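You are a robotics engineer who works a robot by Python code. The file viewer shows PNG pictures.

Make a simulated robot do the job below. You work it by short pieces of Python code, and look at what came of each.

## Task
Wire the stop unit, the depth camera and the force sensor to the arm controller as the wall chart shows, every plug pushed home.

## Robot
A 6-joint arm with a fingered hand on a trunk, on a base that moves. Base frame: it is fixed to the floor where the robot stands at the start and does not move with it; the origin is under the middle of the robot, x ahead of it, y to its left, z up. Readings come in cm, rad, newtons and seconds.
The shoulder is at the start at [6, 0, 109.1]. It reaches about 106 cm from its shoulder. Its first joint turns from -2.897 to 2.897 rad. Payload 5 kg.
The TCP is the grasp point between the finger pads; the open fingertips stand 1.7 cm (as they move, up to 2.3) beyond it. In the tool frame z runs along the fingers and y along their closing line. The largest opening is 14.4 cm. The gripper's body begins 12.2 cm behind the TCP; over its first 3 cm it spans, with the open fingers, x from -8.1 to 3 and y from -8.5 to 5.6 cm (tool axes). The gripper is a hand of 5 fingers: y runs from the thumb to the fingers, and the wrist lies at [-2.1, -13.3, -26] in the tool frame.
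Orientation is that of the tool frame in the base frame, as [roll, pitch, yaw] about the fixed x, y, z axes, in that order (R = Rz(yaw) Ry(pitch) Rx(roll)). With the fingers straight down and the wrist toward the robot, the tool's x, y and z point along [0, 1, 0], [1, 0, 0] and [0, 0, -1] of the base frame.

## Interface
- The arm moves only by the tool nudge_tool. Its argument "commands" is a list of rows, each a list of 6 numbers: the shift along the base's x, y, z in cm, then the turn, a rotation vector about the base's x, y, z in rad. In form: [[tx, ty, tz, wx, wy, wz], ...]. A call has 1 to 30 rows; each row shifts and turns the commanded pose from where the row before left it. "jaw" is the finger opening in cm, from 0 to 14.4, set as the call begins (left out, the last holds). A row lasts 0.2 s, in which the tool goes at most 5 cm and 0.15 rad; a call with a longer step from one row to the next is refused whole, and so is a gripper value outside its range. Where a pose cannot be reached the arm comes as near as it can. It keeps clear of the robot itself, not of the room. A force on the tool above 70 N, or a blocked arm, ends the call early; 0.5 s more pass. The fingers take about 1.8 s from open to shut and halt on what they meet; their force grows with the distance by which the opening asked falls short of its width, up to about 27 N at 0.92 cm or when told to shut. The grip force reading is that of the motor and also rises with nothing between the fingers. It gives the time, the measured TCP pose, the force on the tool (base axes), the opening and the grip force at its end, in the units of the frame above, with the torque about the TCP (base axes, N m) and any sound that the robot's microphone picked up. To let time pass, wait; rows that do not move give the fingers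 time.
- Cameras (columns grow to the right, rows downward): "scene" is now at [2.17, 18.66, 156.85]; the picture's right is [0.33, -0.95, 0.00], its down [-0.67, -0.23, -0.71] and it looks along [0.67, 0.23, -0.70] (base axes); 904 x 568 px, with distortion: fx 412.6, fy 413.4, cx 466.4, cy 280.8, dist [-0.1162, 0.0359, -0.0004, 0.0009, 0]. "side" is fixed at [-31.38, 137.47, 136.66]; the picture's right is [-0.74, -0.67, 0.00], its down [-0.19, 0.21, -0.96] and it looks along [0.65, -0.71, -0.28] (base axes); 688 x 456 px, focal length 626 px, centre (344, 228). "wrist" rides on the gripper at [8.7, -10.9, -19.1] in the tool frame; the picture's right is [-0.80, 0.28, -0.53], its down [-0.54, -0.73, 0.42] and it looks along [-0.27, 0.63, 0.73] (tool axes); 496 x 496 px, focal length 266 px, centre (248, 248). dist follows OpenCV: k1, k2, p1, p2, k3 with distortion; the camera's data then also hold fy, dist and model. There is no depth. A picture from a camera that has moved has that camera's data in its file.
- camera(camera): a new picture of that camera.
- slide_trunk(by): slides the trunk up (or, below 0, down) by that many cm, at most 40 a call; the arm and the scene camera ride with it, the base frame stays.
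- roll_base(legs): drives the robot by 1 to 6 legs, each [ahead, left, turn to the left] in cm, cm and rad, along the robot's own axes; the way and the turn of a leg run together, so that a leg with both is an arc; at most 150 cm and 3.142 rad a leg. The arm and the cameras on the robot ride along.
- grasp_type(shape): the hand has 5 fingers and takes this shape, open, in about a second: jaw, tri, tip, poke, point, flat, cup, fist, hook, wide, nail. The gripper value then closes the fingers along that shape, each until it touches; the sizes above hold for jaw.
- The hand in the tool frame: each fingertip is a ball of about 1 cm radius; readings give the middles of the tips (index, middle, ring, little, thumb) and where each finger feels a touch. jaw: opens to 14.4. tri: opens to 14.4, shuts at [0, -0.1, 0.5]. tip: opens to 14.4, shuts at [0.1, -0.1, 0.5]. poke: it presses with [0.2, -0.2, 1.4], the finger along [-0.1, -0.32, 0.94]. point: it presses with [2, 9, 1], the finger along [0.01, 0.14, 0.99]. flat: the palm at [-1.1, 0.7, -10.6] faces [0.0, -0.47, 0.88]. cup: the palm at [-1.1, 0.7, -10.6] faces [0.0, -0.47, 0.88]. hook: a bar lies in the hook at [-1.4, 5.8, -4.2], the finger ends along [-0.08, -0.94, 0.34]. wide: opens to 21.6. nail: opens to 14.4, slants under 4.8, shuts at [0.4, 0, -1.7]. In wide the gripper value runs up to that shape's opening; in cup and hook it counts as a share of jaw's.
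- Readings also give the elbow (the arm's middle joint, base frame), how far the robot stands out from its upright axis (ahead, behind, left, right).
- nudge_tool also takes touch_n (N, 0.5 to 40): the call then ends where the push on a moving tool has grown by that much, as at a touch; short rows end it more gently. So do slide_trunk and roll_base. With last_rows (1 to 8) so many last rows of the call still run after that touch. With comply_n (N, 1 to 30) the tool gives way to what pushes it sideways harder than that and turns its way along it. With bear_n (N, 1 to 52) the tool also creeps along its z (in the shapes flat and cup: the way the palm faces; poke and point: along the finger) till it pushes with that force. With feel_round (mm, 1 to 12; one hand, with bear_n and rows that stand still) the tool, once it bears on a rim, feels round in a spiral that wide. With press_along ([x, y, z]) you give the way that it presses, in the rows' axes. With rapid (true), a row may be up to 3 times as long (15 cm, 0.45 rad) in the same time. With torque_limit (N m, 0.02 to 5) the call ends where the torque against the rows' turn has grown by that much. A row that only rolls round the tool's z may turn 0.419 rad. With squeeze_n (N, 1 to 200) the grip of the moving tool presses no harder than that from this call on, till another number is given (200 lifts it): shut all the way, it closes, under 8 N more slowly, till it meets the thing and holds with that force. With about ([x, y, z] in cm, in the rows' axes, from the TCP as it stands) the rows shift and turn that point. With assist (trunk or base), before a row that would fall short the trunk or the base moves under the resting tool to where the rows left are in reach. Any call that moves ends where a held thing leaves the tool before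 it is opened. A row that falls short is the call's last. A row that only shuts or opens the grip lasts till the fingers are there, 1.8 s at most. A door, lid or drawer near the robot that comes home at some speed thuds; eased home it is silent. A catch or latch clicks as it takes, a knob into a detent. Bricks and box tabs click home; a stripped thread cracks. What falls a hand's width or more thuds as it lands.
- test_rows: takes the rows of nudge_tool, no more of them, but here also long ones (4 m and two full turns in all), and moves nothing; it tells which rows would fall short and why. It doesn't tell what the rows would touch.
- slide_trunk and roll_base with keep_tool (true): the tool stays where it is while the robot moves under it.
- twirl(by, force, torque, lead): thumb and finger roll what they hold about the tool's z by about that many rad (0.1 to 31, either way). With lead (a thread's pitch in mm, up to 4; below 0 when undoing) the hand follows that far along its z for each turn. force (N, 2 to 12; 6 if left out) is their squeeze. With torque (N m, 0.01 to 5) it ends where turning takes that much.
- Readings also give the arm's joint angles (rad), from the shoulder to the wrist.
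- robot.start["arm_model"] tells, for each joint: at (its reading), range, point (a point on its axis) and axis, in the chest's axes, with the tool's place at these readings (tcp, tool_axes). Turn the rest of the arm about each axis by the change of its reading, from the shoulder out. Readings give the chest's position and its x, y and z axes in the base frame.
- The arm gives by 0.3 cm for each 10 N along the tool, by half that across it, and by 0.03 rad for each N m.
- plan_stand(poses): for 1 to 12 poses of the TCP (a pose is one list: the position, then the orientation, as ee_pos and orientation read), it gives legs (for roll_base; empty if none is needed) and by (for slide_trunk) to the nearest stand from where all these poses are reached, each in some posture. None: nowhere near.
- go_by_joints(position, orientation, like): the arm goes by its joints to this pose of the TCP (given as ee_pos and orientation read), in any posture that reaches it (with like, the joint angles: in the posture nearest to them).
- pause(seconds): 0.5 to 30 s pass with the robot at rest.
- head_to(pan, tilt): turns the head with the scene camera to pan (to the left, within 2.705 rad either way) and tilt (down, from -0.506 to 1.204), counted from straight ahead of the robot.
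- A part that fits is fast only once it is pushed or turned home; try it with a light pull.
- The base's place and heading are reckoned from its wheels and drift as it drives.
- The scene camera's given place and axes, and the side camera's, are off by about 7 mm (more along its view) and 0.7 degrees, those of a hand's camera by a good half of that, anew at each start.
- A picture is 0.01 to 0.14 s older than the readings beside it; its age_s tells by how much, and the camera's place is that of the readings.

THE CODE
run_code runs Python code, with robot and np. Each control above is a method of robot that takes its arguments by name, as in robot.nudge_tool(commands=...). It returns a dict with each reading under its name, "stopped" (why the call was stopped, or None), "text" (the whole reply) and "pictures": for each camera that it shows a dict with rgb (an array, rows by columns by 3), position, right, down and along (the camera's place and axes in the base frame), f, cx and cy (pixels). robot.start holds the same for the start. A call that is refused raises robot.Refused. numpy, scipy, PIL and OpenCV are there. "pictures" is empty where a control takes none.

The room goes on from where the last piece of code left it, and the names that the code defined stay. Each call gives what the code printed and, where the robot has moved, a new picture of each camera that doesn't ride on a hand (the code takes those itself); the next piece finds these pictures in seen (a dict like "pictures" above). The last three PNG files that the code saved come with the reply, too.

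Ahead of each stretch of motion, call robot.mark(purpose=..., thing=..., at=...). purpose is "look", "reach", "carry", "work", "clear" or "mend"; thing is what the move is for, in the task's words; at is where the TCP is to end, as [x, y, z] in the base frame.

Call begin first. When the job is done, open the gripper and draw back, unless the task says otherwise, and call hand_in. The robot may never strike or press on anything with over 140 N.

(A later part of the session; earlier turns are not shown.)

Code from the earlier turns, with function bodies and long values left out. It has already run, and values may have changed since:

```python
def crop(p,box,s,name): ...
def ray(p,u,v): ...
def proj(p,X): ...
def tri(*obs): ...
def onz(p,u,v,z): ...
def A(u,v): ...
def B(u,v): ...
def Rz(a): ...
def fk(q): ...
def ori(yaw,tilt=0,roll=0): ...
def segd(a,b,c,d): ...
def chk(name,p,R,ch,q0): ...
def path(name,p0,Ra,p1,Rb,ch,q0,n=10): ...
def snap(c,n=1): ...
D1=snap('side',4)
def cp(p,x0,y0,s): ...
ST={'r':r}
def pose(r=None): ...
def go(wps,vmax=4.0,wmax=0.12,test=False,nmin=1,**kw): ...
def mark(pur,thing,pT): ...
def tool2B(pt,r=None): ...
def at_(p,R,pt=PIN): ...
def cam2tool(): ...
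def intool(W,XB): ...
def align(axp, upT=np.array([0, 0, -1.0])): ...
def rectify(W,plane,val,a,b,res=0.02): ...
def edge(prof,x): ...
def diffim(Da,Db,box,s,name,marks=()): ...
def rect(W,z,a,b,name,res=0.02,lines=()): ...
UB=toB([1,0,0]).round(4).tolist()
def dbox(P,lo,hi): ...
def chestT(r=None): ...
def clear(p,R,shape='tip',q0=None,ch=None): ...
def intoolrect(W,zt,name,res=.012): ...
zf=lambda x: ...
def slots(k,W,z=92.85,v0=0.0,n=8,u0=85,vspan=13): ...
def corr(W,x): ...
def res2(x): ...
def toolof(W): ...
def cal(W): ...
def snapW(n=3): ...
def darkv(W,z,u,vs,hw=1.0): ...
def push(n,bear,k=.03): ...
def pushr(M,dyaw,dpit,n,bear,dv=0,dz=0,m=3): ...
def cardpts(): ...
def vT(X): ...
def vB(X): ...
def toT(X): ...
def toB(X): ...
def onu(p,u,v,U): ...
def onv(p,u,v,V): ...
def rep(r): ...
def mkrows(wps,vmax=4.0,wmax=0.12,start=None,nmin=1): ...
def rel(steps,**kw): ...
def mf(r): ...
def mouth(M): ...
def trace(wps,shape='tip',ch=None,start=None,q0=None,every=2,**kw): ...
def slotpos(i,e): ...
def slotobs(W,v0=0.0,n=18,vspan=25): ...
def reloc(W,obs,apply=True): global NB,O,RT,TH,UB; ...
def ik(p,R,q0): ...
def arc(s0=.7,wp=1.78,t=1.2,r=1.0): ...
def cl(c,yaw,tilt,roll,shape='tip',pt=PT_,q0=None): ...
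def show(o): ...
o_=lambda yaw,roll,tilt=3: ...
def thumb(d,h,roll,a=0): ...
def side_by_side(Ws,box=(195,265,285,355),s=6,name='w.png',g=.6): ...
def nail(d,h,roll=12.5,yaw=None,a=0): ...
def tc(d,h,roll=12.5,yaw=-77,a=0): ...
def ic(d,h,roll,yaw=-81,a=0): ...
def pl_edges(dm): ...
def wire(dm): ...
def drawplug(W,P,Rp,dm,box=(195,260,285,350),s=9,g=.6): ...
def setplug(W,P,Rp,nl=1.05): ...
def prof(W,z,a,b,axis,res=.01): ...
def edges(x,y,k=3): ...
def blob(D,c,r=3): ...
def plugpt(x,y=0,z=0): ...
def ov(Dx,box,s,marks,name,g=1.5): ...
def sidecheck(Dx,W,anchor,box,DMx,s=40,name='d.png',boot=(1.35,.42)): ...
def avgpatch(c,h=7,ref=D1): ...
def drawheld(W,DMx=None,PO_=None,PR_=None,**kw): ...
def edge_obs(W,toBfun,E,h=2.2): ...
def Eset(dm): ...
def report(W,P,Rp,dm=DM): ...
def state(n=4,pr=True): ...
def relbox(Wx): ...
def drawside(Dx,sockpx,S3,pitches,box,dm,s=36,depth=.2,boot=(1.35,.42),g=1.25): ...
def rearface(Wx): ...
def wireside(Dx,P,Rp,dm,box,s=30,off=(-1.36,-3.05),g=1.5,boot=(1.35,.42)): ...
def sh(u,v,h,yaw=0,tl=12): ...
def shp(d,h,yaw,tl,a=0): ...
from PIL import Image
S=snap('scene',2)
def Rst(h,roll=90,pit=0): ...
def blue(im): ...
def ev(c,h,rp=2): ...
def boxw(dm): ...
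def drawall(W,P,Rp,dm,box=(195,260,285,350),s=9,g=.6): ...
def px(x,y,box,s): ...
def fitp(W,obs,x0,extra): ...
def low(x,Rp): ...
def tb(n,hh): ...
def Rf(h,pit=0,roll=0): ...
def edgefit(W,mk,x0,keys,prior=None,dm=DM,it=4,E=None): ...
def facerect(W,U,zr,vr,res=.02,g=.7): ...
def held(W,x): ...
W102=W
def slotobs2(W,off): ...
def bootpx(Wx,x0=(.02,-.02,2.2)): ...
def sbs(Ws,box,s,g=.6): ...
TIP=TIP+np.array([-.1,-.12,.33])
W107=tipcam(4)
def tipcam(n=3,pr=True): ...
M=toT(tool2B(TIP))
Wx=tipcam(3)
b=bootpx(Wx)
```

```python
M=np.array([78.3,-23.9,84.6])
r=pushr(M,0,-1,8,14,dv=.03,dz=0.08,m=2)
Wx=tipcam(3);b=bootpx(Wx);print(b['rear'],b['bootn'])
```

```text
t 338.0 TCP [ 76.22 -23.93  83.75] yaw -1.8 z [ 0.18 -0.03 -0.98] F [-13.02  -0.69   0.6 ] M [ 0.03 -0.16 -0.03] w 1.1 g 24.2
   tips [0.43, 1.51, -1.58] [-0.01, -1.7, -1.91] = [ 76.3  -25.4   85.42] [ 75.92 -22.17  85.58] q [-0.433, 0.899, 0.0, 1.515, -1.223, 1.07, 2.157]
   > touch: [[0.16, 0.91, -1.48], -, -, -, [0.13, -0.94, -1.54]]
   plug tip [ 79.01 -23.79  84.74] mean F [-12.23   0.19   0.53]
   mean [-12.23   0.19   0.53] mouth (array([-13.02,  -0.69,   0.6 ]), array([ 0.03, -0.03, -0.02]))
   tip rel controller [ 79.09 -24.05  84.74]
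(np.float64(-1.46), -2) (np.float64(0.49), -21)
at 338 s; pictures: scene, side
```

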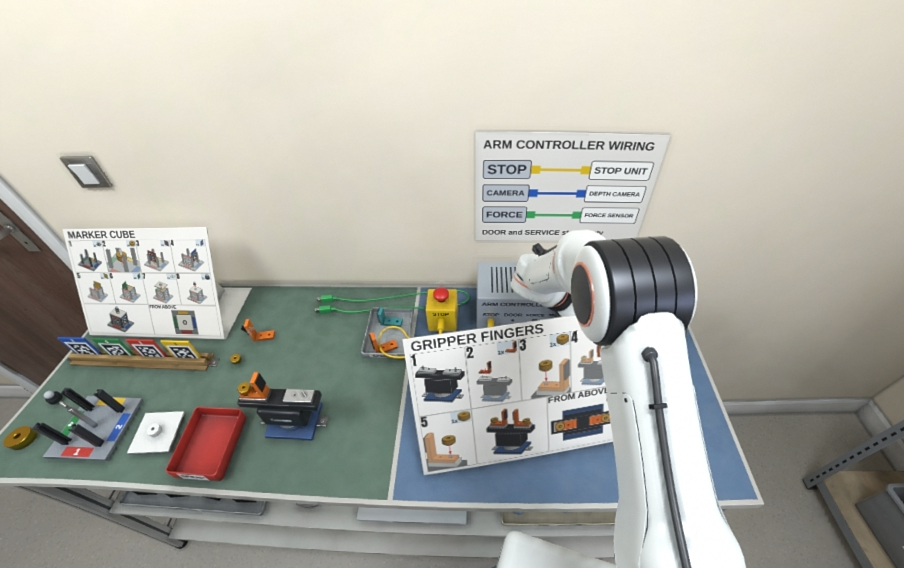

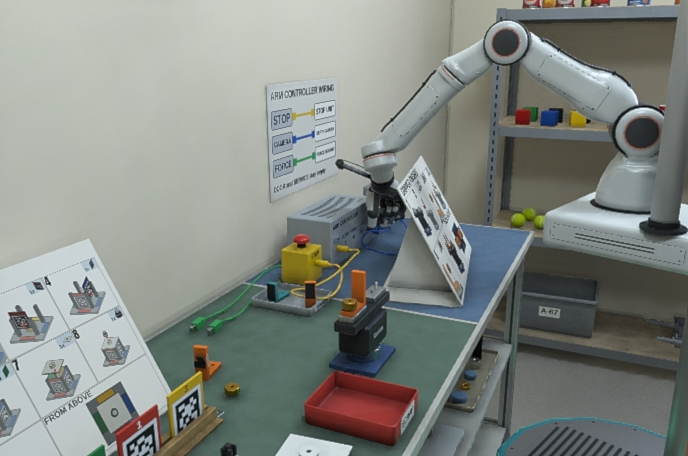

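```python
r=rel([[0,0,0]]*8,bear_n=20,press_along=UB);print(mouth(M))
Wx=tipcam(3);W108=Wx;b=bootpx(Wx);print(b['rear'],b['bootn'])
crop(Wx,(180,240,330,390),6,'w.png')
```

```text
t 339.9 TCP [ 76.84 -24.01  83.7 ] yaw -1.9 z [ 0.19 -0.04 -0.98] F [-19.54   1.59   2.8 ] M [-0.01 -0.3   0.  ] w 1.12 g 24.6
   tips [0.43, 1.51, -1.58] [-0.26, -1.72, -1.91] = [ 76.91 -25.48  85.37] [ 76.3  -22.22  85.48] q [-0.433, 0.913, 0.0, 1.489, -1.22, 1.08, 2.145]
   > touch: [[0.06, 0.81, -1.21], -, -, -, [0.0, -0.91, -1.57]]
   plug tip [ 79.63 -23.88  84.69] mean F [-15.99   0.81   2.  ]
(array([-19.54,   1.59,   2.8 ]), array([-0.  , -0.08, -0.05]))
   tip rel controller [ 79.63 -24.03  84.72]
(np.float64(-0.69), -1) (np.float64(0.25), -12)
at 340 s; pictures: scene, side, w.png
```

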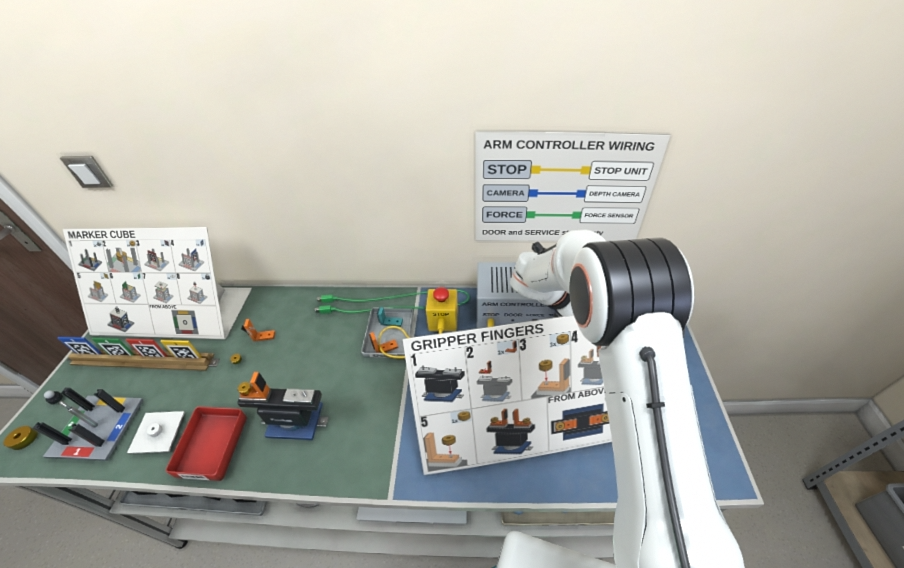

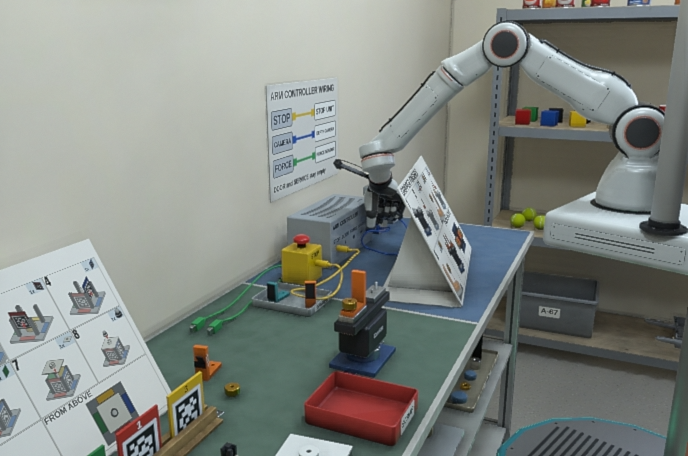

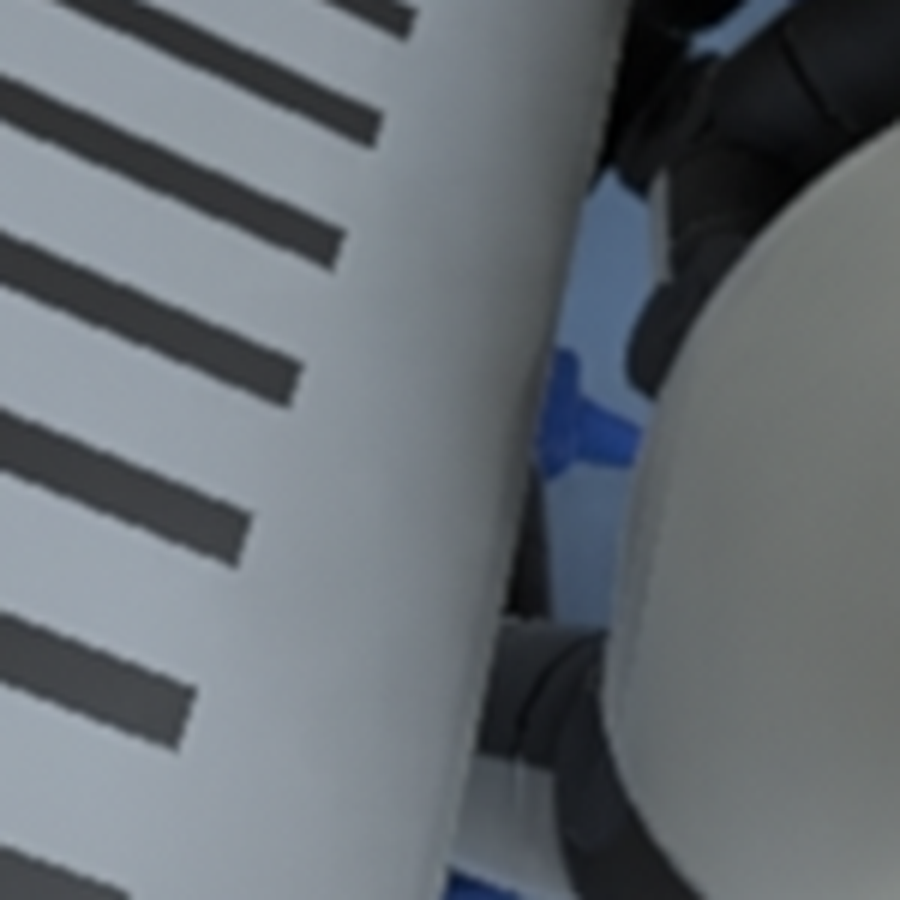

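```python
def rearu(Wx,z=85.45):
    x,y=prof(Wx,z,(74.2,75.6),(-24.5,-24.15),'u');return edges(x,y,2)
print(rearu(W108));rect(W108,85.45,(72.5,77),(-26,-21.5),'r.png',res=.006)
p,R=pose();w=np.radians([0,-2,0]);d=np.cross(w,p-M)+[0,.08,.14]
r=rel([list(d/3)+list(w/3)]*3+[[0,0,0]]*4,bear_n=22,press_along=UB,jaw=0,squeeze_n=200);print(mouth(M))
Wx=tipcam(3);W109=Wx;print(rearu(Wx))
crop(Wx,(180,240,330,390),6,'w.png')
```

```text
[(74.83, 4.5), (75.23, 2.6)]
t 341.5 TCP [ 77.05 -23.93  83.76] yaw -2.3 z [ 0.21 -0.03 -0.98] F [-19.47   1.15   3.5 ] M [-0.03 -0.21 -0.1 ] w 1.08 g 26.9
   tips [0.3, 1.62, -1.5] [-0.26, -1.72, -1.91] = [ 76.95 -25.51  85.32] [ 76.46 -22.14  85.53] q [-0.433, 0.906, 0.0, 1.506, -1.234, 1.052, 2.196]
   > touch: [[0.09, 0.94, -1.13], -, -, -, [-0.48, -0.88, -1.39]]
   > heard: snap
   plug tip [ 79.81 -23.81  84.83] mean F [-19.65   1.14   2.45]
(array([-19.47,   1.15,   3.5 ]), array([-0.02, -0.  , -0.12]))
   tip rel controller [ 79.93 -23.99  84.89]
[(75.02, 5.8), (75.55, 1.9)]
at 342 s; pictures: scene, side, r.png, w.png
```

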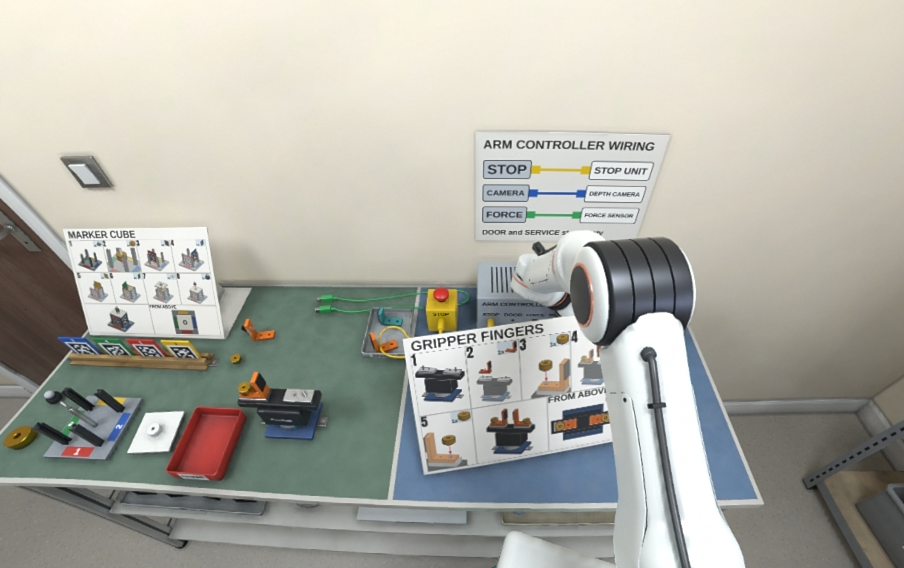

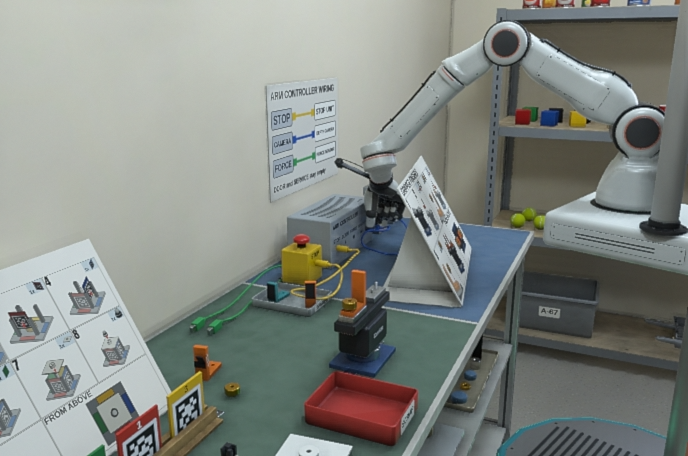

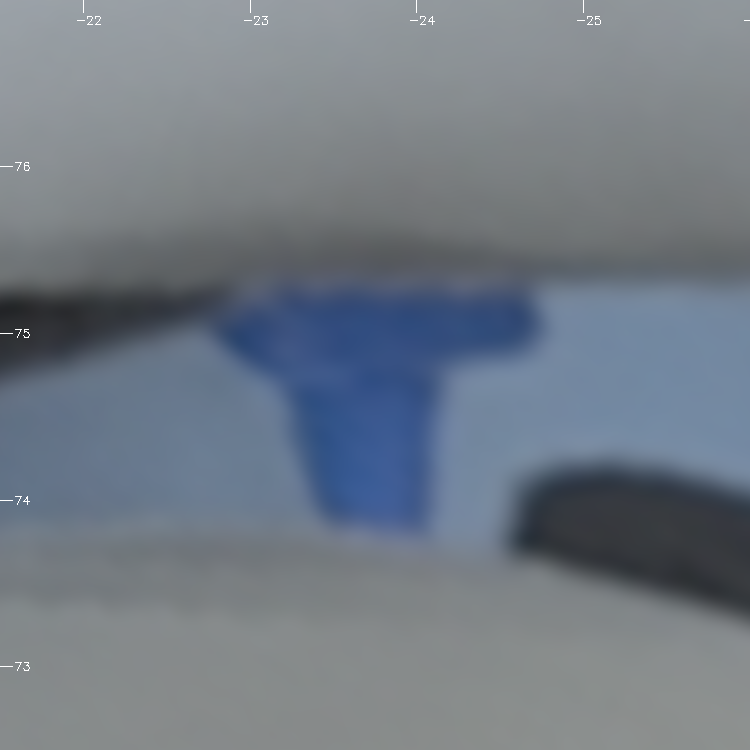

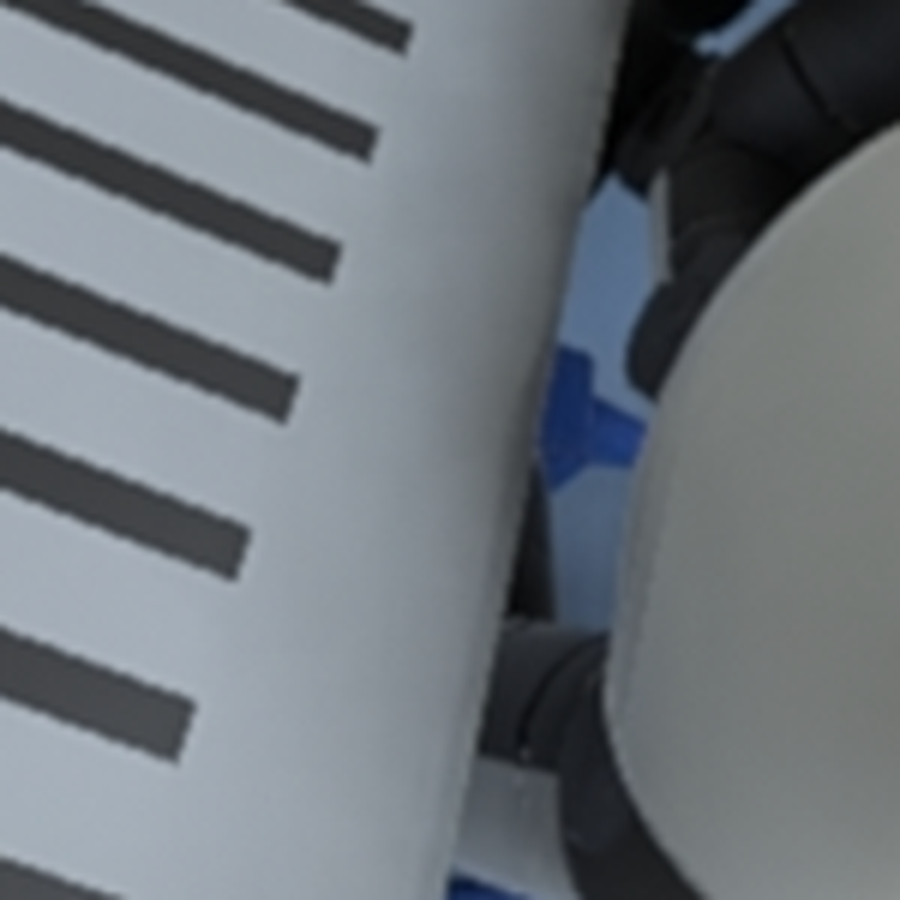

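```python
def rearrel(Wx):
    t,Rb=toolof(Wx);sh=toT(t+Rb@TIP)-Wx['tp'];return np.round(rearu(Wx,85.45+sh[2])[0][0]-sh[0],2),sh
print(rearrel(W108),rearrel(W109))
mark('work','check the blue plug in CAMERA with a light pull',pose()[0]-[.8,0,0])
r=rel([[-.2,0,0],[-.2,0,0],[-.15,0,0],[0,0,0],[0,0,0],[0,0,0]])
Wx=tipcam(3);print(rearrel(Wx))
```

```text
(np.float64(74.95), array([-0.15,  0.18, -0.07])) (np.float64(75.04), array([-0.06,  0.17, -0.12]))
t 342.8 TCP [ 77.01 -23.9   83.77] yaw -2.0 z [ 0.22 -0.03 -0.98] F [-8.97  1.17  0.6 ] M [ 0.02 -0.15  0.  ] w 1.05 g 26.7
   tips [0.37, 1.46, -1.48] [-0.26, -1.72, -1.91] = [ 76.99 -25.33  85.32] [ 76.41 -22.12  85.54] q [-0.435, 0.899, 0.0, 1.517, -1.237, 1.045, 2.203]
   > touch: [[0.11, 0.96, -1.26], -, -, -, [-0.53, -0.96, -1.43]]
   plug tip [ 79.76 -23.77  84.85] mean F [-9.11  1.06  0.02]
   tip rel controller [ 79.86 -23.95  84.94]
(np.float64(74.35), array([-0.01,  0.1 , -0.06]))
at 343 s; pictures: scene, side
```

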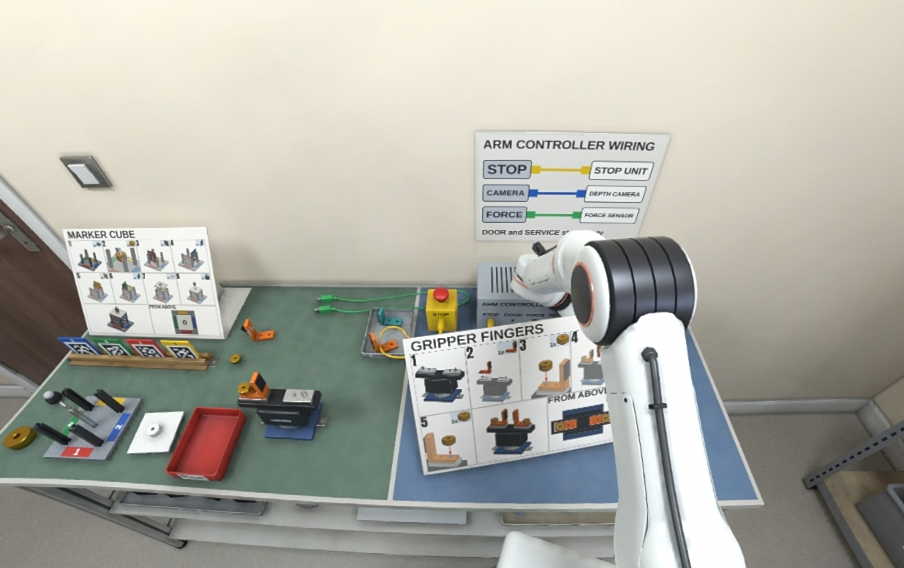

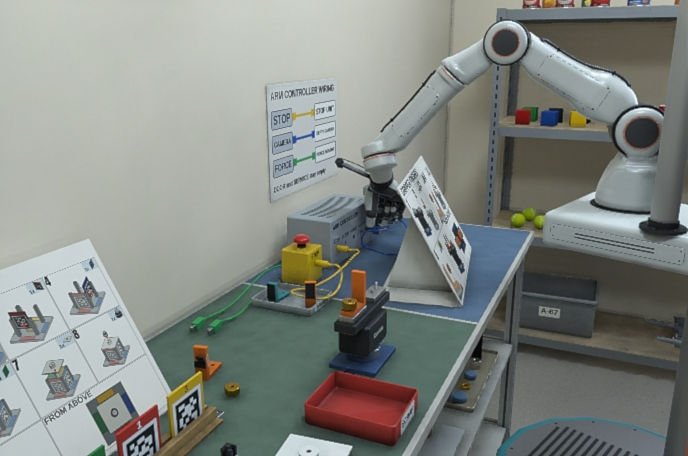

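```python
def rearu(Wx,z=85.45):
    x,y=prof(Wx,z,(74.5,75.35),(-24.5,-24.15),'u');return edges(x,y,1)
print(rearrel(W109),rearrel(Wx))
r=rel([[-.25,0.03,0],[-.25,0.03,0],[-.17,0,0],[0,0,0],[0,0,0],[0,0,0]])
Wx=tipcam(3);print(rearrel(Wx));W110=Wx
rect(Wx,85.45,(72.5,77),(-26,-21.5),'r.png',res=.006)
```

```text
(np.float64(75.04), array([-0.06,  0.17, -0.12])) (np.float64(74.99), array([-0.01,  0.1 , -0.06]))
t 344.1 TCP [ 76.91 -23.79  83.9 ] yaw -1.8 z [ 0.22 -0.03 -0.98] F [ 3.18 -0.9  -0.2 ] M [0.01 0.03 0.01] w 1.04 g 26.4
   tips [0.55, 1.45, -1.41] [-0.02, -1.8, -1.8] = [ 77.08 -25.22  85.43] [ 76.56 -21.94  85.61] q [-0.436, 0.89, 0.0, 1.532, -1.241, 1.038, 2.21]
   > touch: [[0.16, 0.92, -1.19], -, -, -, [-0.27, -0.86, -1.35]]
   plug tip [ 79.66 -23.65  84.98] mean F [ 2.7   0.01 -0.79]
   tip rel controller [ 79.64 -23.82  84.95]
(np.float64(74.92), array([-0.06,  0.26, -0.05]))
at 344 s; pictures: scene, side, r.png
```

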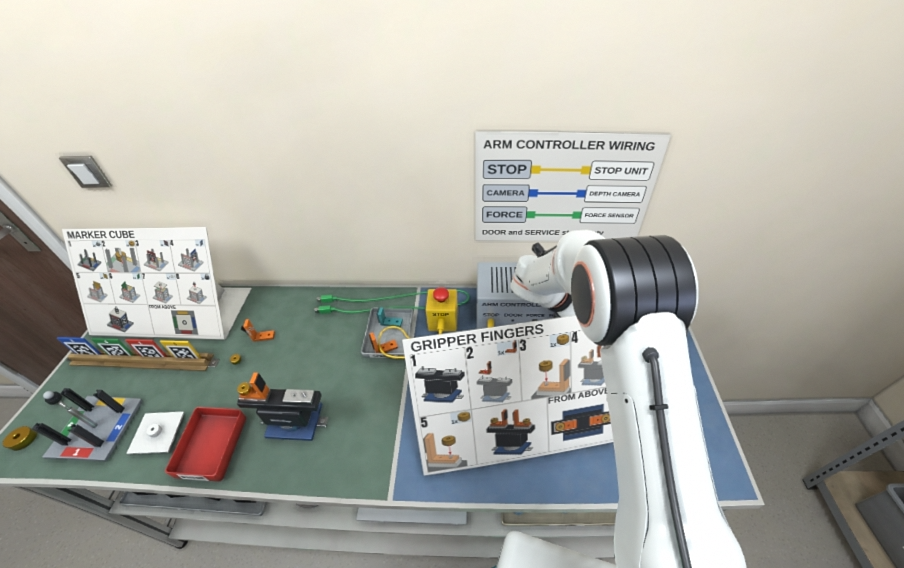

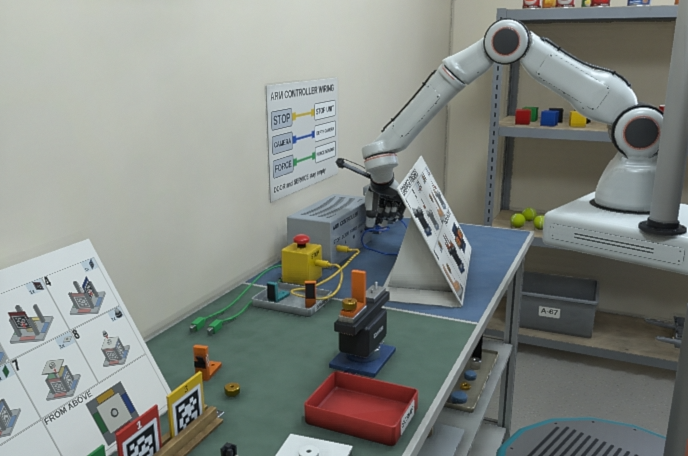

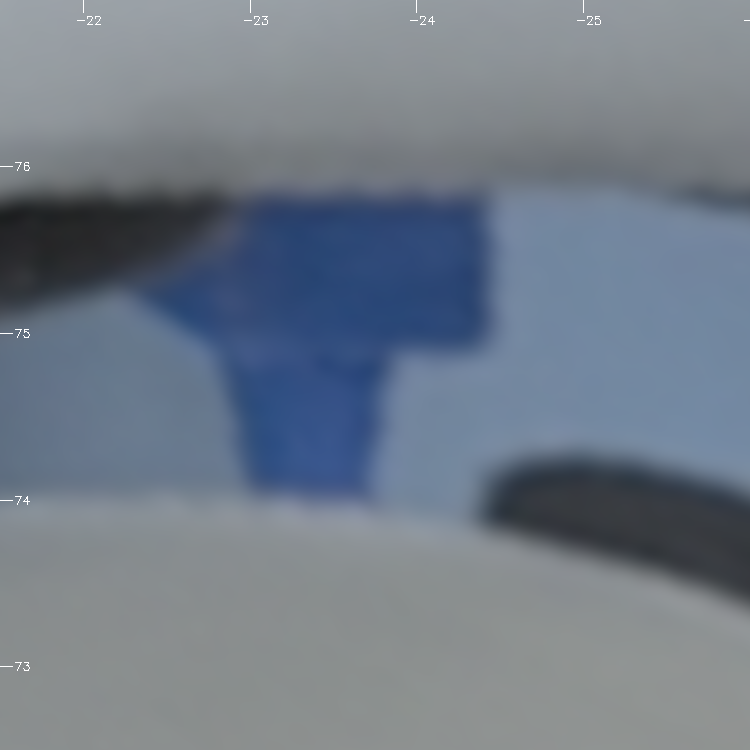

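```python
def shiftof(Wx):
    import io,contextlib,warnings
    with warnings.catch_warnings():
        warnings.simplefilter('ignore');ob=slotobs(Wx,v0=0.0)
    off=18-max(o[0] for o in ob)
    with contextlib.redirect_stdout(io.StringIO()): return reloc(Wx,[(i+off,e,uv) for i,e,uv in ob],apply=False)
ims=[]
for w in (W102,W107,W109,W110):
    s=shiftof(w);im=rect(w,85.47+s[2],(72.5+s[0],76.5+s[0]),(-25.5+s[1],-22+s[1]),None,res=.01);ims.append(im[:400,:350])
    x,y=prof(w,85.47+s[2],(73.5+s[0],75.3+s[0]),(-24.55+s[1],-24.3+s[1]),'u');print(s.round(2),[(round(a-s[0],2),b) for a,b in edges(x,y,2)])
Image.fromarray(np.concatenate(ims,1)).save('r.png')
```

```text
[ 0.01  0.07  0.03 -0.  ] [(np.float64(74.32), 4.5), (np.float64(75.15), 1.4)]
[ 0.03  0.19 -0.06 -0.  ] [(np.float64(73.84), 1.2), (np.float64(74.15), 1.4)]
[-0.05  0.17 -0.12 -0.  ] [(np.float64(74.12), 1.3), (np.float64(75.03), 4.0)]
[-0.05  0.26 -0.05 -0.  ] [(np.float64(73.91), 2.0), (np.float64(74.92), 5.4)]
at 344 s; pictures: r.png
```

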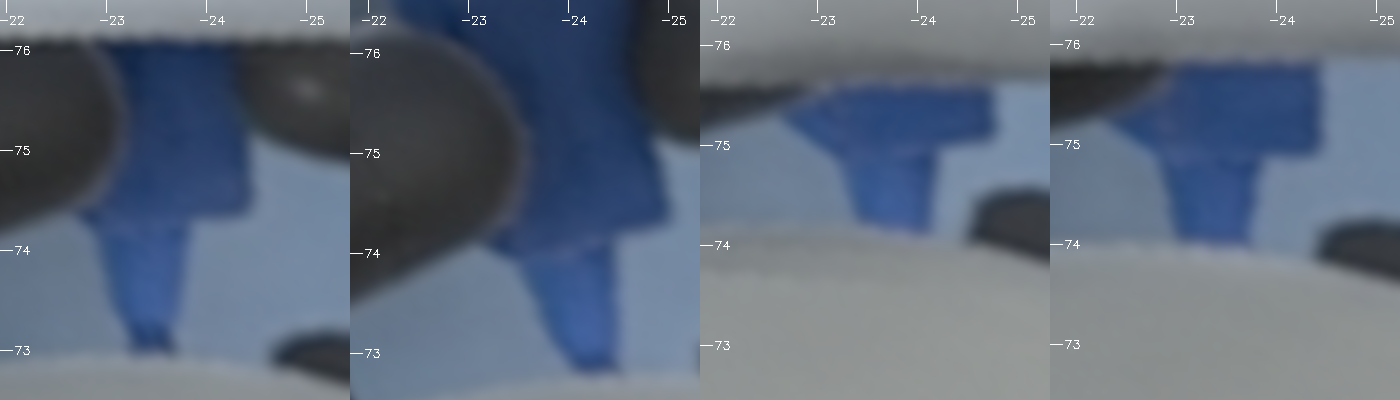

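```python
ims=[]
for nm in ('W65','W66','W76','W78','W79','W80','W81','W82'):
    w=globals()[nm]
    # old frame pictures: find box front edge first
    print(nm,rearface(w))
    F=rearface(w)[0]
    ims.append(rect(w,85.47,(F-5.5,F-1.5),(-38,-34.5),None,res=.01)[:400,:350])
Image.fromarray(np.concatenate([np.concatenate(ims[:4],1),np.concatenate(ims[4:],1)],0)).save('r.png')
```

```text
W65 (78.53, 74.37, 4.23)
W66 (78.52, 74.48, 4.11)
W76 (78.28, 74.25, 4.1)
W78 (78.07, 75.03, 3.11)
W79 (78.28, 75.14, 3.21)
W80 (78.23, 74.89, 3.41)
W81 (78.22, 75.04, 3.25)
W82 (77.98, 75.28, 2.77)
at 344 s; pictures: r.png
```

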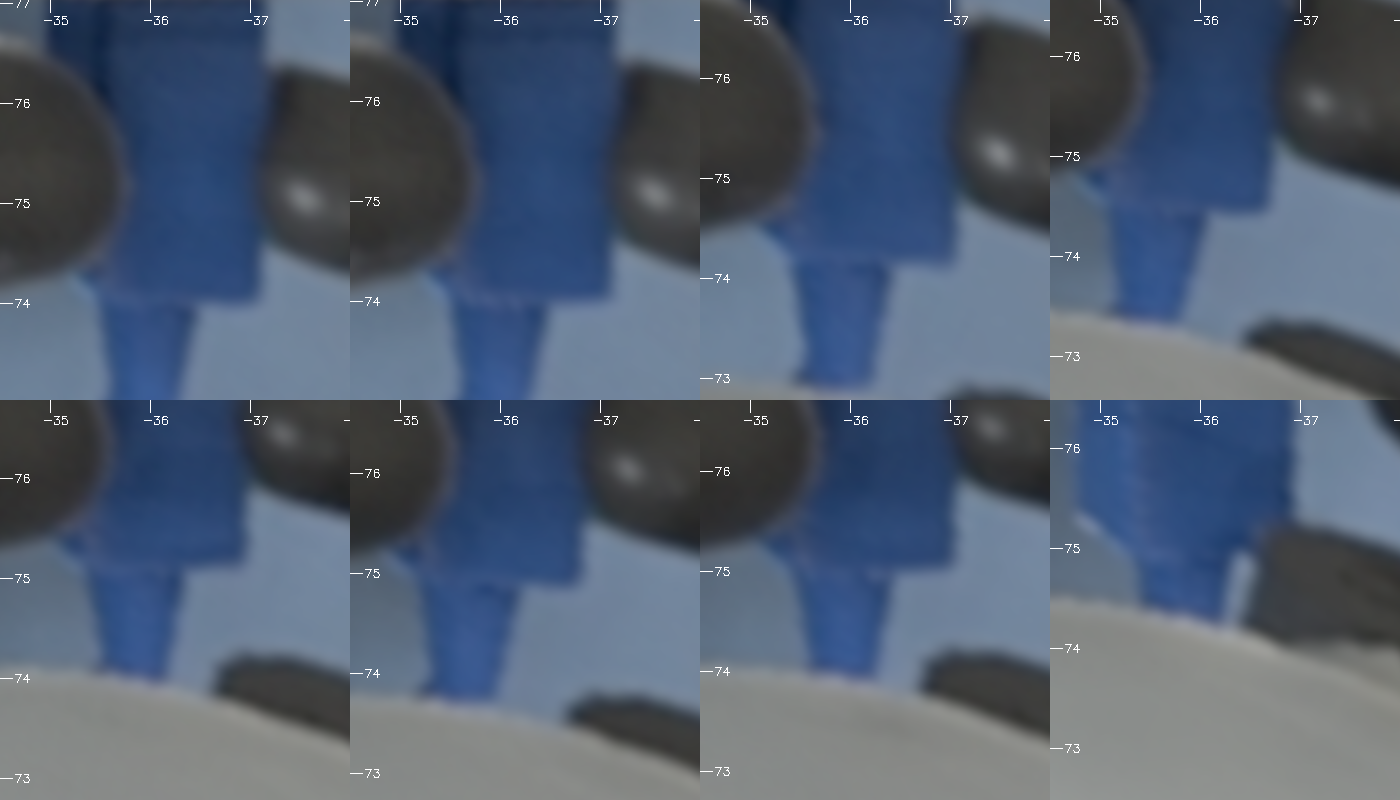

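```python
mark('work','press the blue plug home in CAMERA',pose()[0]+[.3,0,0])
r=rel([[.3,.05,.03],[.3,.05,.03],[.2,.04,.02]]+[[0,0,0]]*4,bear_n=20,press_along=UB);print(mouth(M))
W111=tipcam(4);s=shiftof(W111);print(rearrel(W111))
rect(W111,85.47+s[2],(72.5+s[0],76.5+s[0]),(-25.5+s[1],-22+s[1]),'r.png',res=.006)
```

```text
t 345.7 TCP [ 77.38 -23.73  83.64] yaw -2.4 z [ 0.22 -0.03 -0.97] F [-21.23   0.87   2.5 ] M [ 0.04 -0.28 -0.11] w 1.12 g 26.8
   tips [0.43, 1.49, -1.54] [-0.17, -1.72, -1.92] = [ 77.4  -25.19  85.27] [ 76.88 -21.95  85.44] q [-0.435, 0.911, 0.0, 1.496, -1.23, 1.056, 2.192]
   > touch: [[0.44, 0.92, -1.63], -, -, -, [-0.3, -0.82, -1.52]]
   plug tip [ 80.14 -23.62  84.72] mean F [-20.94   0.05   2.11]
(array([-21.23,   0.87,   2.5 ]), array([ 0.05, -0.06, -0.08]))
   tip rel controller [ 80.11 -23.89  84.86]
(np.float64(74.98), array([-0.08,  0.03, -0.06]))
at 346 s; pictures: scene, side, r.png
```

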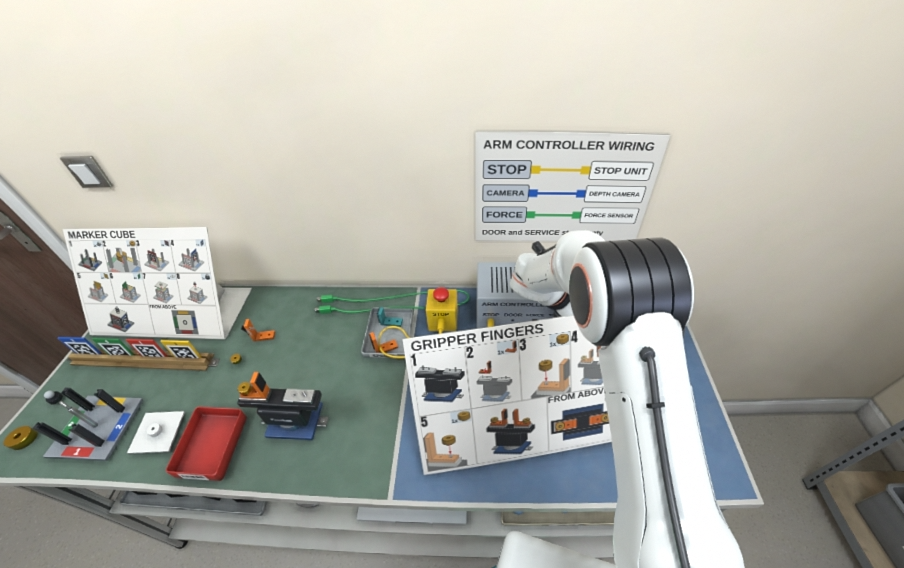

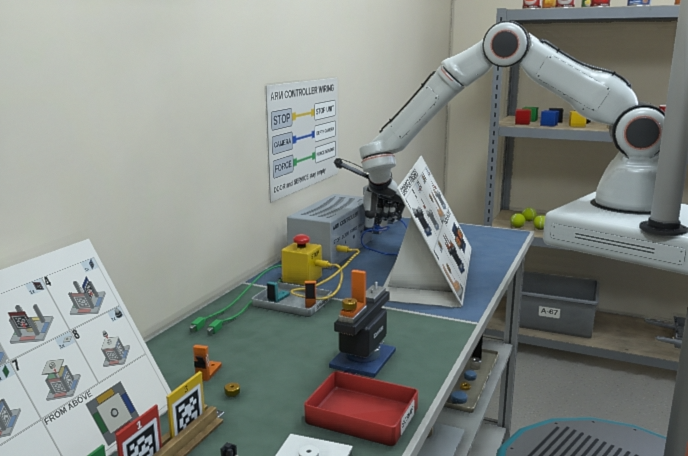

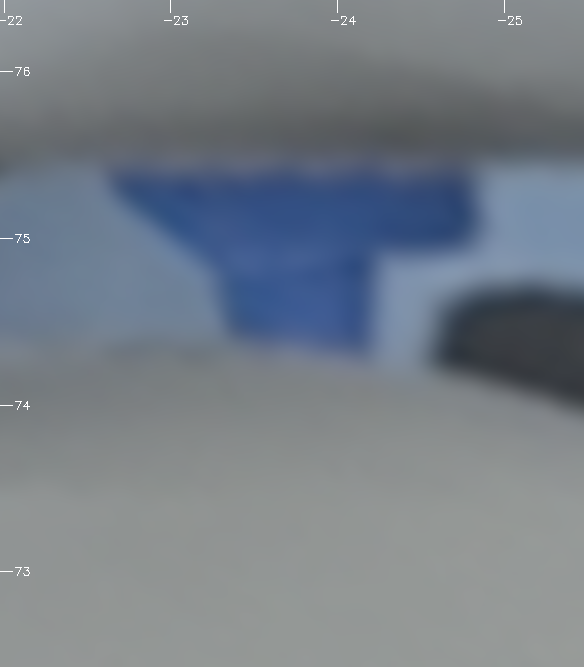

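```python
TIPb=TIP;TIP=None
p,R=pose();pr=p+[-.35,0,.1]
wp=[(pr+[-.6,0,2.2],o_(-1,-1,10)),(pr+[-1.3,0.5,7],o_(2,0,5)),(pr+[-.8,2,13],o_(8,0,2)),(np.array([78.5,-17,101.]),o_(25,0,0))]
q=trace(wp,'nail',start=(pr,R),vmax=2.5,every=1)
for nm in ('S1','S21','S28','S29','S64','S'):
    s_=globals()[nm];print(nm,toT(s_['position']),proj(s_,toB(np.array([[78.15,-49.4,85],[78.15,-36.2,85]]))))
Image.fromarray(np.concatenate([facerect(S,78.15,(79,93),(-56,-42),res=.025),facerect(D1,78.15,(79,93),(-56,-42),res=.025)],1)).save('r.png')
```

```text
0 [ 76.8 -23.7  84.5] [-0.44  0.89  0.    1.51 -1.22  1.06  2.16] err 0.0 card 4.1 22 box 0.1 19 wall 11.5
1 [ 76.4 -23.7  86.2] [-0.43  0.85  0.    1.51 -1.19  1.09  2.07] err 0.0 card 4.7 1 box 0.5 20 wall 11.4
2 [ 76.  -23.6  88.3] [-0.43  0.81  0.    1.51 -1.16  1.13  1.96] err 0.0 card 4.9 5 box 0.7 20 wall 11.3
3 [ 75.7 -23.3  90.4] [-0.43  0.78  0.    1.5  -1.13  1.17  1.85] err 0.0 card 3.9 5 box 0.9 21 wall 11.0
4 [ 75.8 -22.9  92.6] [-0.43  0.75  0.    1.49 -1.12  1.2   1.77] err 0.0 card 3.5 7 box 1.9 21 wall 10.9
5 [ 76.  -22.4  94.8] [-0.44  0.72  0.    1.48 -1.11  1.23  1.69] err 0.0 card 3.7 7 box 3.6 21 wall 10.8
6 [ 76.2 -21.8  96.7] [-0.44  0.7   0.    1.46 -1.11  1.27  1.62] err 0.0 card 4.6 10 box 5.3 21 wall 10.6
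7 [ 76.7 -20.7  98.2] [-0.46  0.67  0.    1.47 -1.1   1.24  1.55] err 0.0 card 5.9 11 box 6.8 21 wall 11.1
8 [ 77.4 -19.2  99.6] [-0.47  0.65  0.    1.46 -1.1   1.22  1.47] err 0.0 card 7.1 11 box 8.0 19 wall 11.4
9 [ 78.2 -17.7 100.6] [-0.49  0.64  0.    1.44 -1.09  1.2   1.4 ] err 0.0 card 8.6 11 box 8.9 19 wall 11.5
10 [ 78.5 -17.  101. ] [-0.5   0.64  0.    1.43 -1.08  1.2   1.37] err 0.0 card 9.3 11 box 9.2 19 wall 11.5
S1 [  9.82  44.42 165.38] [[816.13 318.19]
 [771.41 318.07]]
S21 [ 10.18  44.22 165.38] [[816.75 318.11]
 [771.86 318.02]]
S28 [ 10.06  44.19 165.39] [[816.53 318.02]
 [771.66 317.94]]
S29 [ 10.11  44.15 165.39] [[816.52 318.01]
 [771.64 317.94]]
S64 [ 12.38   2.19 165.39] [[669.72 323.32]
 [619.9  323.45]]
S [ 12.37   2.33 165.37] [[669.95 323.36]
 [620.16 323.46]]
at 346 s; pictures: r.png
```

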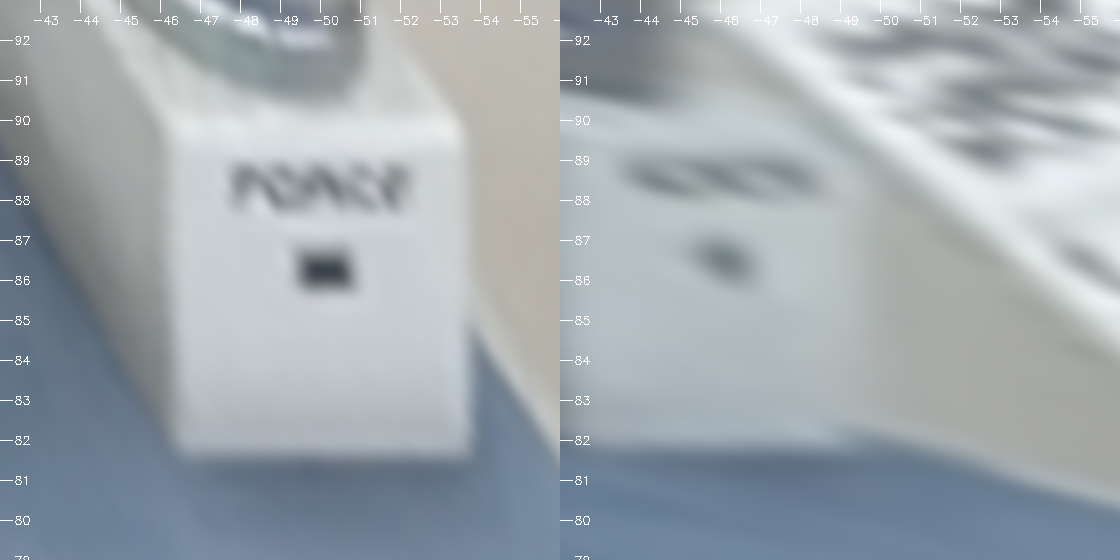

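```python
mark('clear','blue plug in the CAMERA socket',wp[-1][0])
r=rel([[-.4,0,0],[-.4,0,-.05],[-.25,0,-.03],[0,0,0]])
r=rel([[0,0,0]],jaw=2.7)
W112=snapW(4);s=shiftof(W112)
rect(W112,85.47+s[2],(72.5+s[0],76.5+s[0]),(-25.5+s[1],-22+s[1]),'r.png',res=.006)
x,y=prof(W112,85.47+s[2],(74.3+s[0],75.3+s[0]),(-24.55+s[1],-24.3+s[1]),'u');print(s.round(2),[(round(a-s[0],2),b) for a,b in edges(x,y,1)])
```

```text
t 346.6 TCP [ 77.16 -23.8   83.73] yaw -2.0 z [ 0.22 -0.03 -0.98] F [-0.68 -3.14 -2.  ] M [ 0.06 -0.02 -0.01] w 1.05 g 27.4
   tips [0.43, 1.49, -1.54] [-0.01, -1.71, -1.97] = [ 77.19 -25.26  85.36] [ 76.8  -22.03  85.61] q [-0.436, 0.899, 0.0, 1.518, -1.237, 1.044, 2.204]
   > touch: [[0.37, 0.86, -1.49], -, -, -, [-0.05, -0.89, -1.58]]
t 347.9 TCP [ 77.1  -23.59  83.76] yaw -1.6 z [ 0.22 -0.03 -0.98] F [-1.26 -0.02  0.7 ] M [-0.02 -0.04  0.01] w 2.96 g 0.0
   tips [0.27, 2.42, -1.6] [0.27, -2.75, -1.79] = [ 76.94 -25.97  85.43] [ 77.07 -20.8   85.5 ] q [-0.438, 0.897, 0.0, 1.518, -1.239, 1.044, 2.204]
   > touch: [-, -, -, -, [1.23, -2.79, -1.57]]
[0.08 0.03 0.04 0.  ] [(np.float64(74.91), 4.1)]
at 348 s; pictures: scene, side, r.png
```

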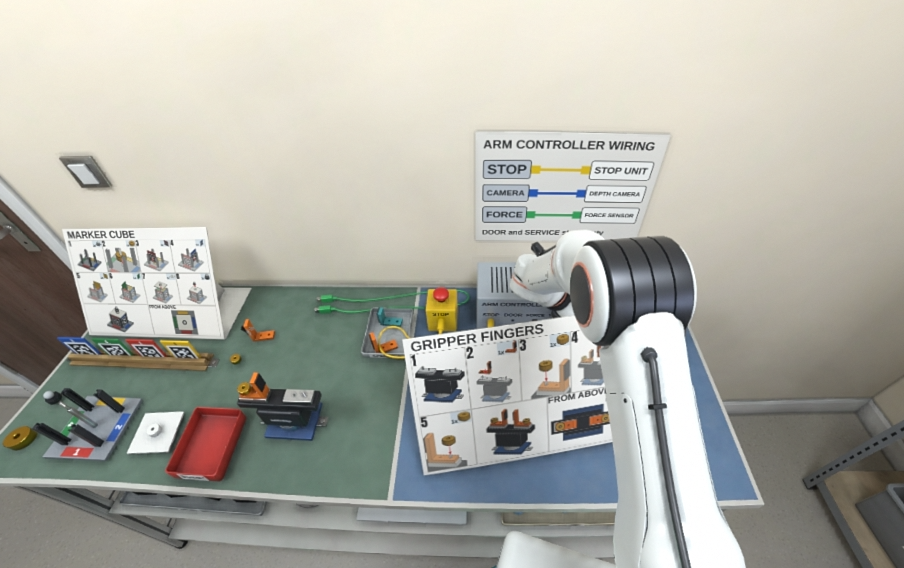

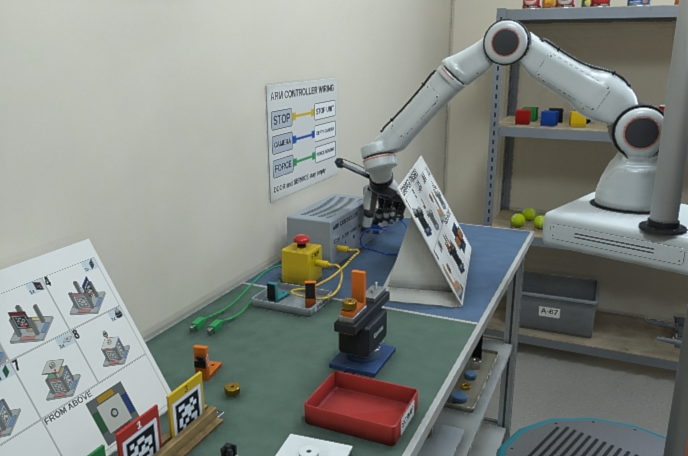

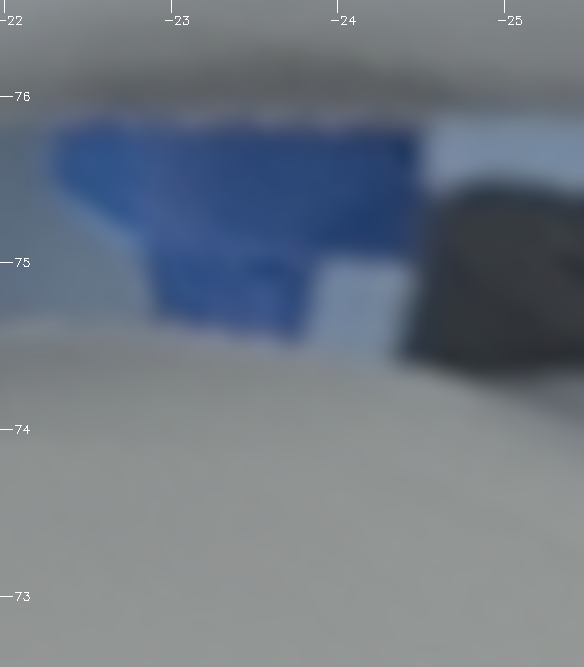

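```python
cp0,cR0=chestT();print(cp0,cR0.round(3),ST['r']['robot x, y, heading'],toT(list(ST['r']['robot x, y, heading'][:2])+[0]))
q0=[0,1.0,0,1.2,0,1.2,0]
for bv in (8,12,16,20,25):
    ch=(cp0+[0,bv+14.7,0],cR0);print('base',bv)
    for nm,pp,R_,qq in (('g2',[84.6,43.7,81.1],o_(90,-1.3,2.5),[-.3,1.1,0,1.3,0,.5,0]),('g1',[88.8,44.2,81.1],o_(90,8,2.5),[-.3,1.1,0,1.3,0,.5,0]),('F',[75,-12.7,85.3],o_(0,-1.3,8),[0,1,0,1.3,-1.1,1.2,1.8]),('Fh',[76.7,-12.7,85.3],o_(-1,-1.3,11),[0,1,0,1.3,-1.1,1.2,1.8])):
        print('  ',nm,show(clear(*at_(pp,R_),'nail',qq,ch)))
```

```text
[  4.27 -14.58 117.58] [[ 0.95  0.32  0.  ]
 [-0.32  0.95  0.  ]
 [-0.   -0.    1.  ]] [8.19, -12.46, -0.016] [  4.09 -14.62  -0.  ]
base 8
   g2 ([-0.83, 1.21, 0.0, 1.0, -0.87, 0.48, 1.01], 0.0, 15.0, 31, 20.3, 10, 3.5)
   g1 ([-0.79, 1.53, 0.0, 0.33, -0.5, 0.95, 0.36], 0.039, 10.5, 35, 21.3, 5, -1.3)
   F ([-0.24, 0.87, 0.0, 1.55, -1.26, 0.94, 2.05], 0.0, 3.6, 11, 1.4, 20, 12.4)
   Fh ([-0.24, 0.89, 0.0, 1.52, -1.27, 0.92, 2.11], 0.0, 4.9, 11, 0.0, 20, 11.5)
base 12
   g2 ([-0.78, 1.15, 0.0, 1.11, -0.91, 0.4, 1.07], 0.0, 16.4, 31, 20.3, 10, 3.5)
   g1 ([-0.74, 1.48, 0.0, 0.43, -0.48, 0.89, 0.33], 0.0, 12.6, 35, 21.3, 5, -1.3)
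   F ([-0.17, 0.88, 0.0, 1.53, -1.26, 0.9, 2.01], 0.0, 3.6, 11, 1.4, 20, 12.4)
   Fh ([-0.18, 0.9, 0.0, 1.5, -1.28, 0.88, 2.08], 0.0, 4.9, 11, 0.0, 20, 11.5)
base 16
   g2 ([-0.73, 1.11, 0.0, 1.21, -0.95, 0.33, 1.11], 0.0, 17.6, 30, 20.3, 10, 3.5)
   g1 ([-0.69, 1.36, 0.0, 0.66, -0.43, 0.75, 0.35], 0.0, 15.6, 35, 21.3, 5, -1.3)
   F ([-0.11, 0.9, 0.0, 1.5, -1.26, 0.86, 1.97], 0.0, 3.6, 11, 1.4, 20, 12.4)
   Fh ([-0.11, 0.92, 0.0, 1.47, -1.28, 0.85, 2.03], 0.0, 4.9, 11, 0.0, 20, 11.5)
base 20
   g2 ([-0.67, 1.07, 0.0, 1.28, -0.99, 0.26, 1.14], 0.0, 18.6, 29, 20.3, 10, 3.5)
   g1 ([-0.64, 1.29, 0.0, 0.8, -0.39, 0.67, 0.32], 0.0, 17.7, 34, 21.3, 5, -1.3)
   F ([-0.04, 0.92, 0.0, 1.46, -1.26, 0.83, 1.92], 0.0, 3.6, 11, 1.4, 20, 12.4)
   Fh ([-0.05, 0.94, 0.0, 1.43, -1.27, 0.81, 1.98], 0.0, 4.9, 11, 0.0, 20, 11.5)
base 25
   g2 ([-0.6, 1.03, 0.0, 1.36, -1.02, 0.19, 1.17], 0.0, 19.6, 28, 20.3, 10, 3.5)
   g1 ([-0.57, 1.23, 0.0, 0.91, -0.33, 0.59, 0.25], 0.0, 19.7, 33, 21.3, 5, -1.3)
   F ([0.03, 0.96, 0.0, 1.39, -1.23, 0.8, 1.84], 0.0, 3.6, 11, 1.4, 20, 12.4)
   Fh ([0.03, 0.98, 0.0, 1.36, -1.24, 0.78, 1.9], 0.0, 4.9, 11, 0.0, 20, 11.5)
at 348 s; pictures: none, as the robot has not moved
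```

```python
p,R=pose()
wp=[(p+[-.7,0,1.2],o_(-1,-1.3,11.5)),(p+[-1.3,0,3.5],o_(0,-1,8.5)),(p+[-1.7,0.4,7.5],o_(2,0,5)),(p+[-1.0,2,13.3],o_(8,0,2)),(np.array([78.5,-17,101.]),o_(28,0,0))]
q=trace(wp,'nail',vmax=2.5,every=2)
r=go(wp,vmax=2.5,wmax=.12)
W113=snapW(3);D113=snap('side',6)
crop(D113,(330,200,420,260),11,'d.png')
Image.fromarray((255*(W113['rgb']/255.)**.7).astype('uint8')).resize((992,992),Image.LANCZOS).save('w.png')
```

```text
0 [ 76.7 -23.6  84.4] [-0.44  0.88  0.    1.53 -1.23  1.05  2.18] err 0.0 card 3.7 0 box 0.3 19 wall 11.8
2 [ 75.6 -23.5  88.4] [-0.43  0.8   0.    1.54 -1.16  1.13  1.98] err 0.0 card 4.5 5 box 1.0 20 wall 11.6
4 [ 75.5 -22.9  92.9] [-0.43  0.73  0.    1.51 -1.12  1.2   1.78] err 0.0 card 3.1 7 box 2.3 21 wall 11.2
6 [ 76.1 -21.6  97.1] [-0.45  0.68  0.    1.47 -1.11  1.27  1.61] err 0.0 card 4.6 10 box 5.8 21 wall 10.8
8 [ 77.4 -19.1  99.9] [-0.47  0.63  0.    1.49 -1.09  1.19  1.46] err 0.0 card 7.3 11 box 8.3 19 wall 11.8
10 [ 78.5 -17.  101. ] [-0.49  0.62  0.    1.47 -1.08  1.14  1.36] err 0.0 card 9.6 11 box 9.3 19 wall 11.8
t 350.5 TCP [ 78.43 -17.32 101.  ] yaw 27.9 z [ 0.   -0.01 -1.  ] F [ 0.1  -0.03 -0.4 ] M [-0.02 -0.   -0.01] w 2.85 g 0.0
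   tips [0.27, 2.42, -1.6] [0.33, -2.5, -1.88] = [ 79.8  -19.32 102.62] [ 77.55 -14.94 102.86] q [-0.49, 0.616, 0.0, 1.477, -1.084, 1.145, 1.365]
at 351 s; pictures: scene, side, d.png, w.png
```

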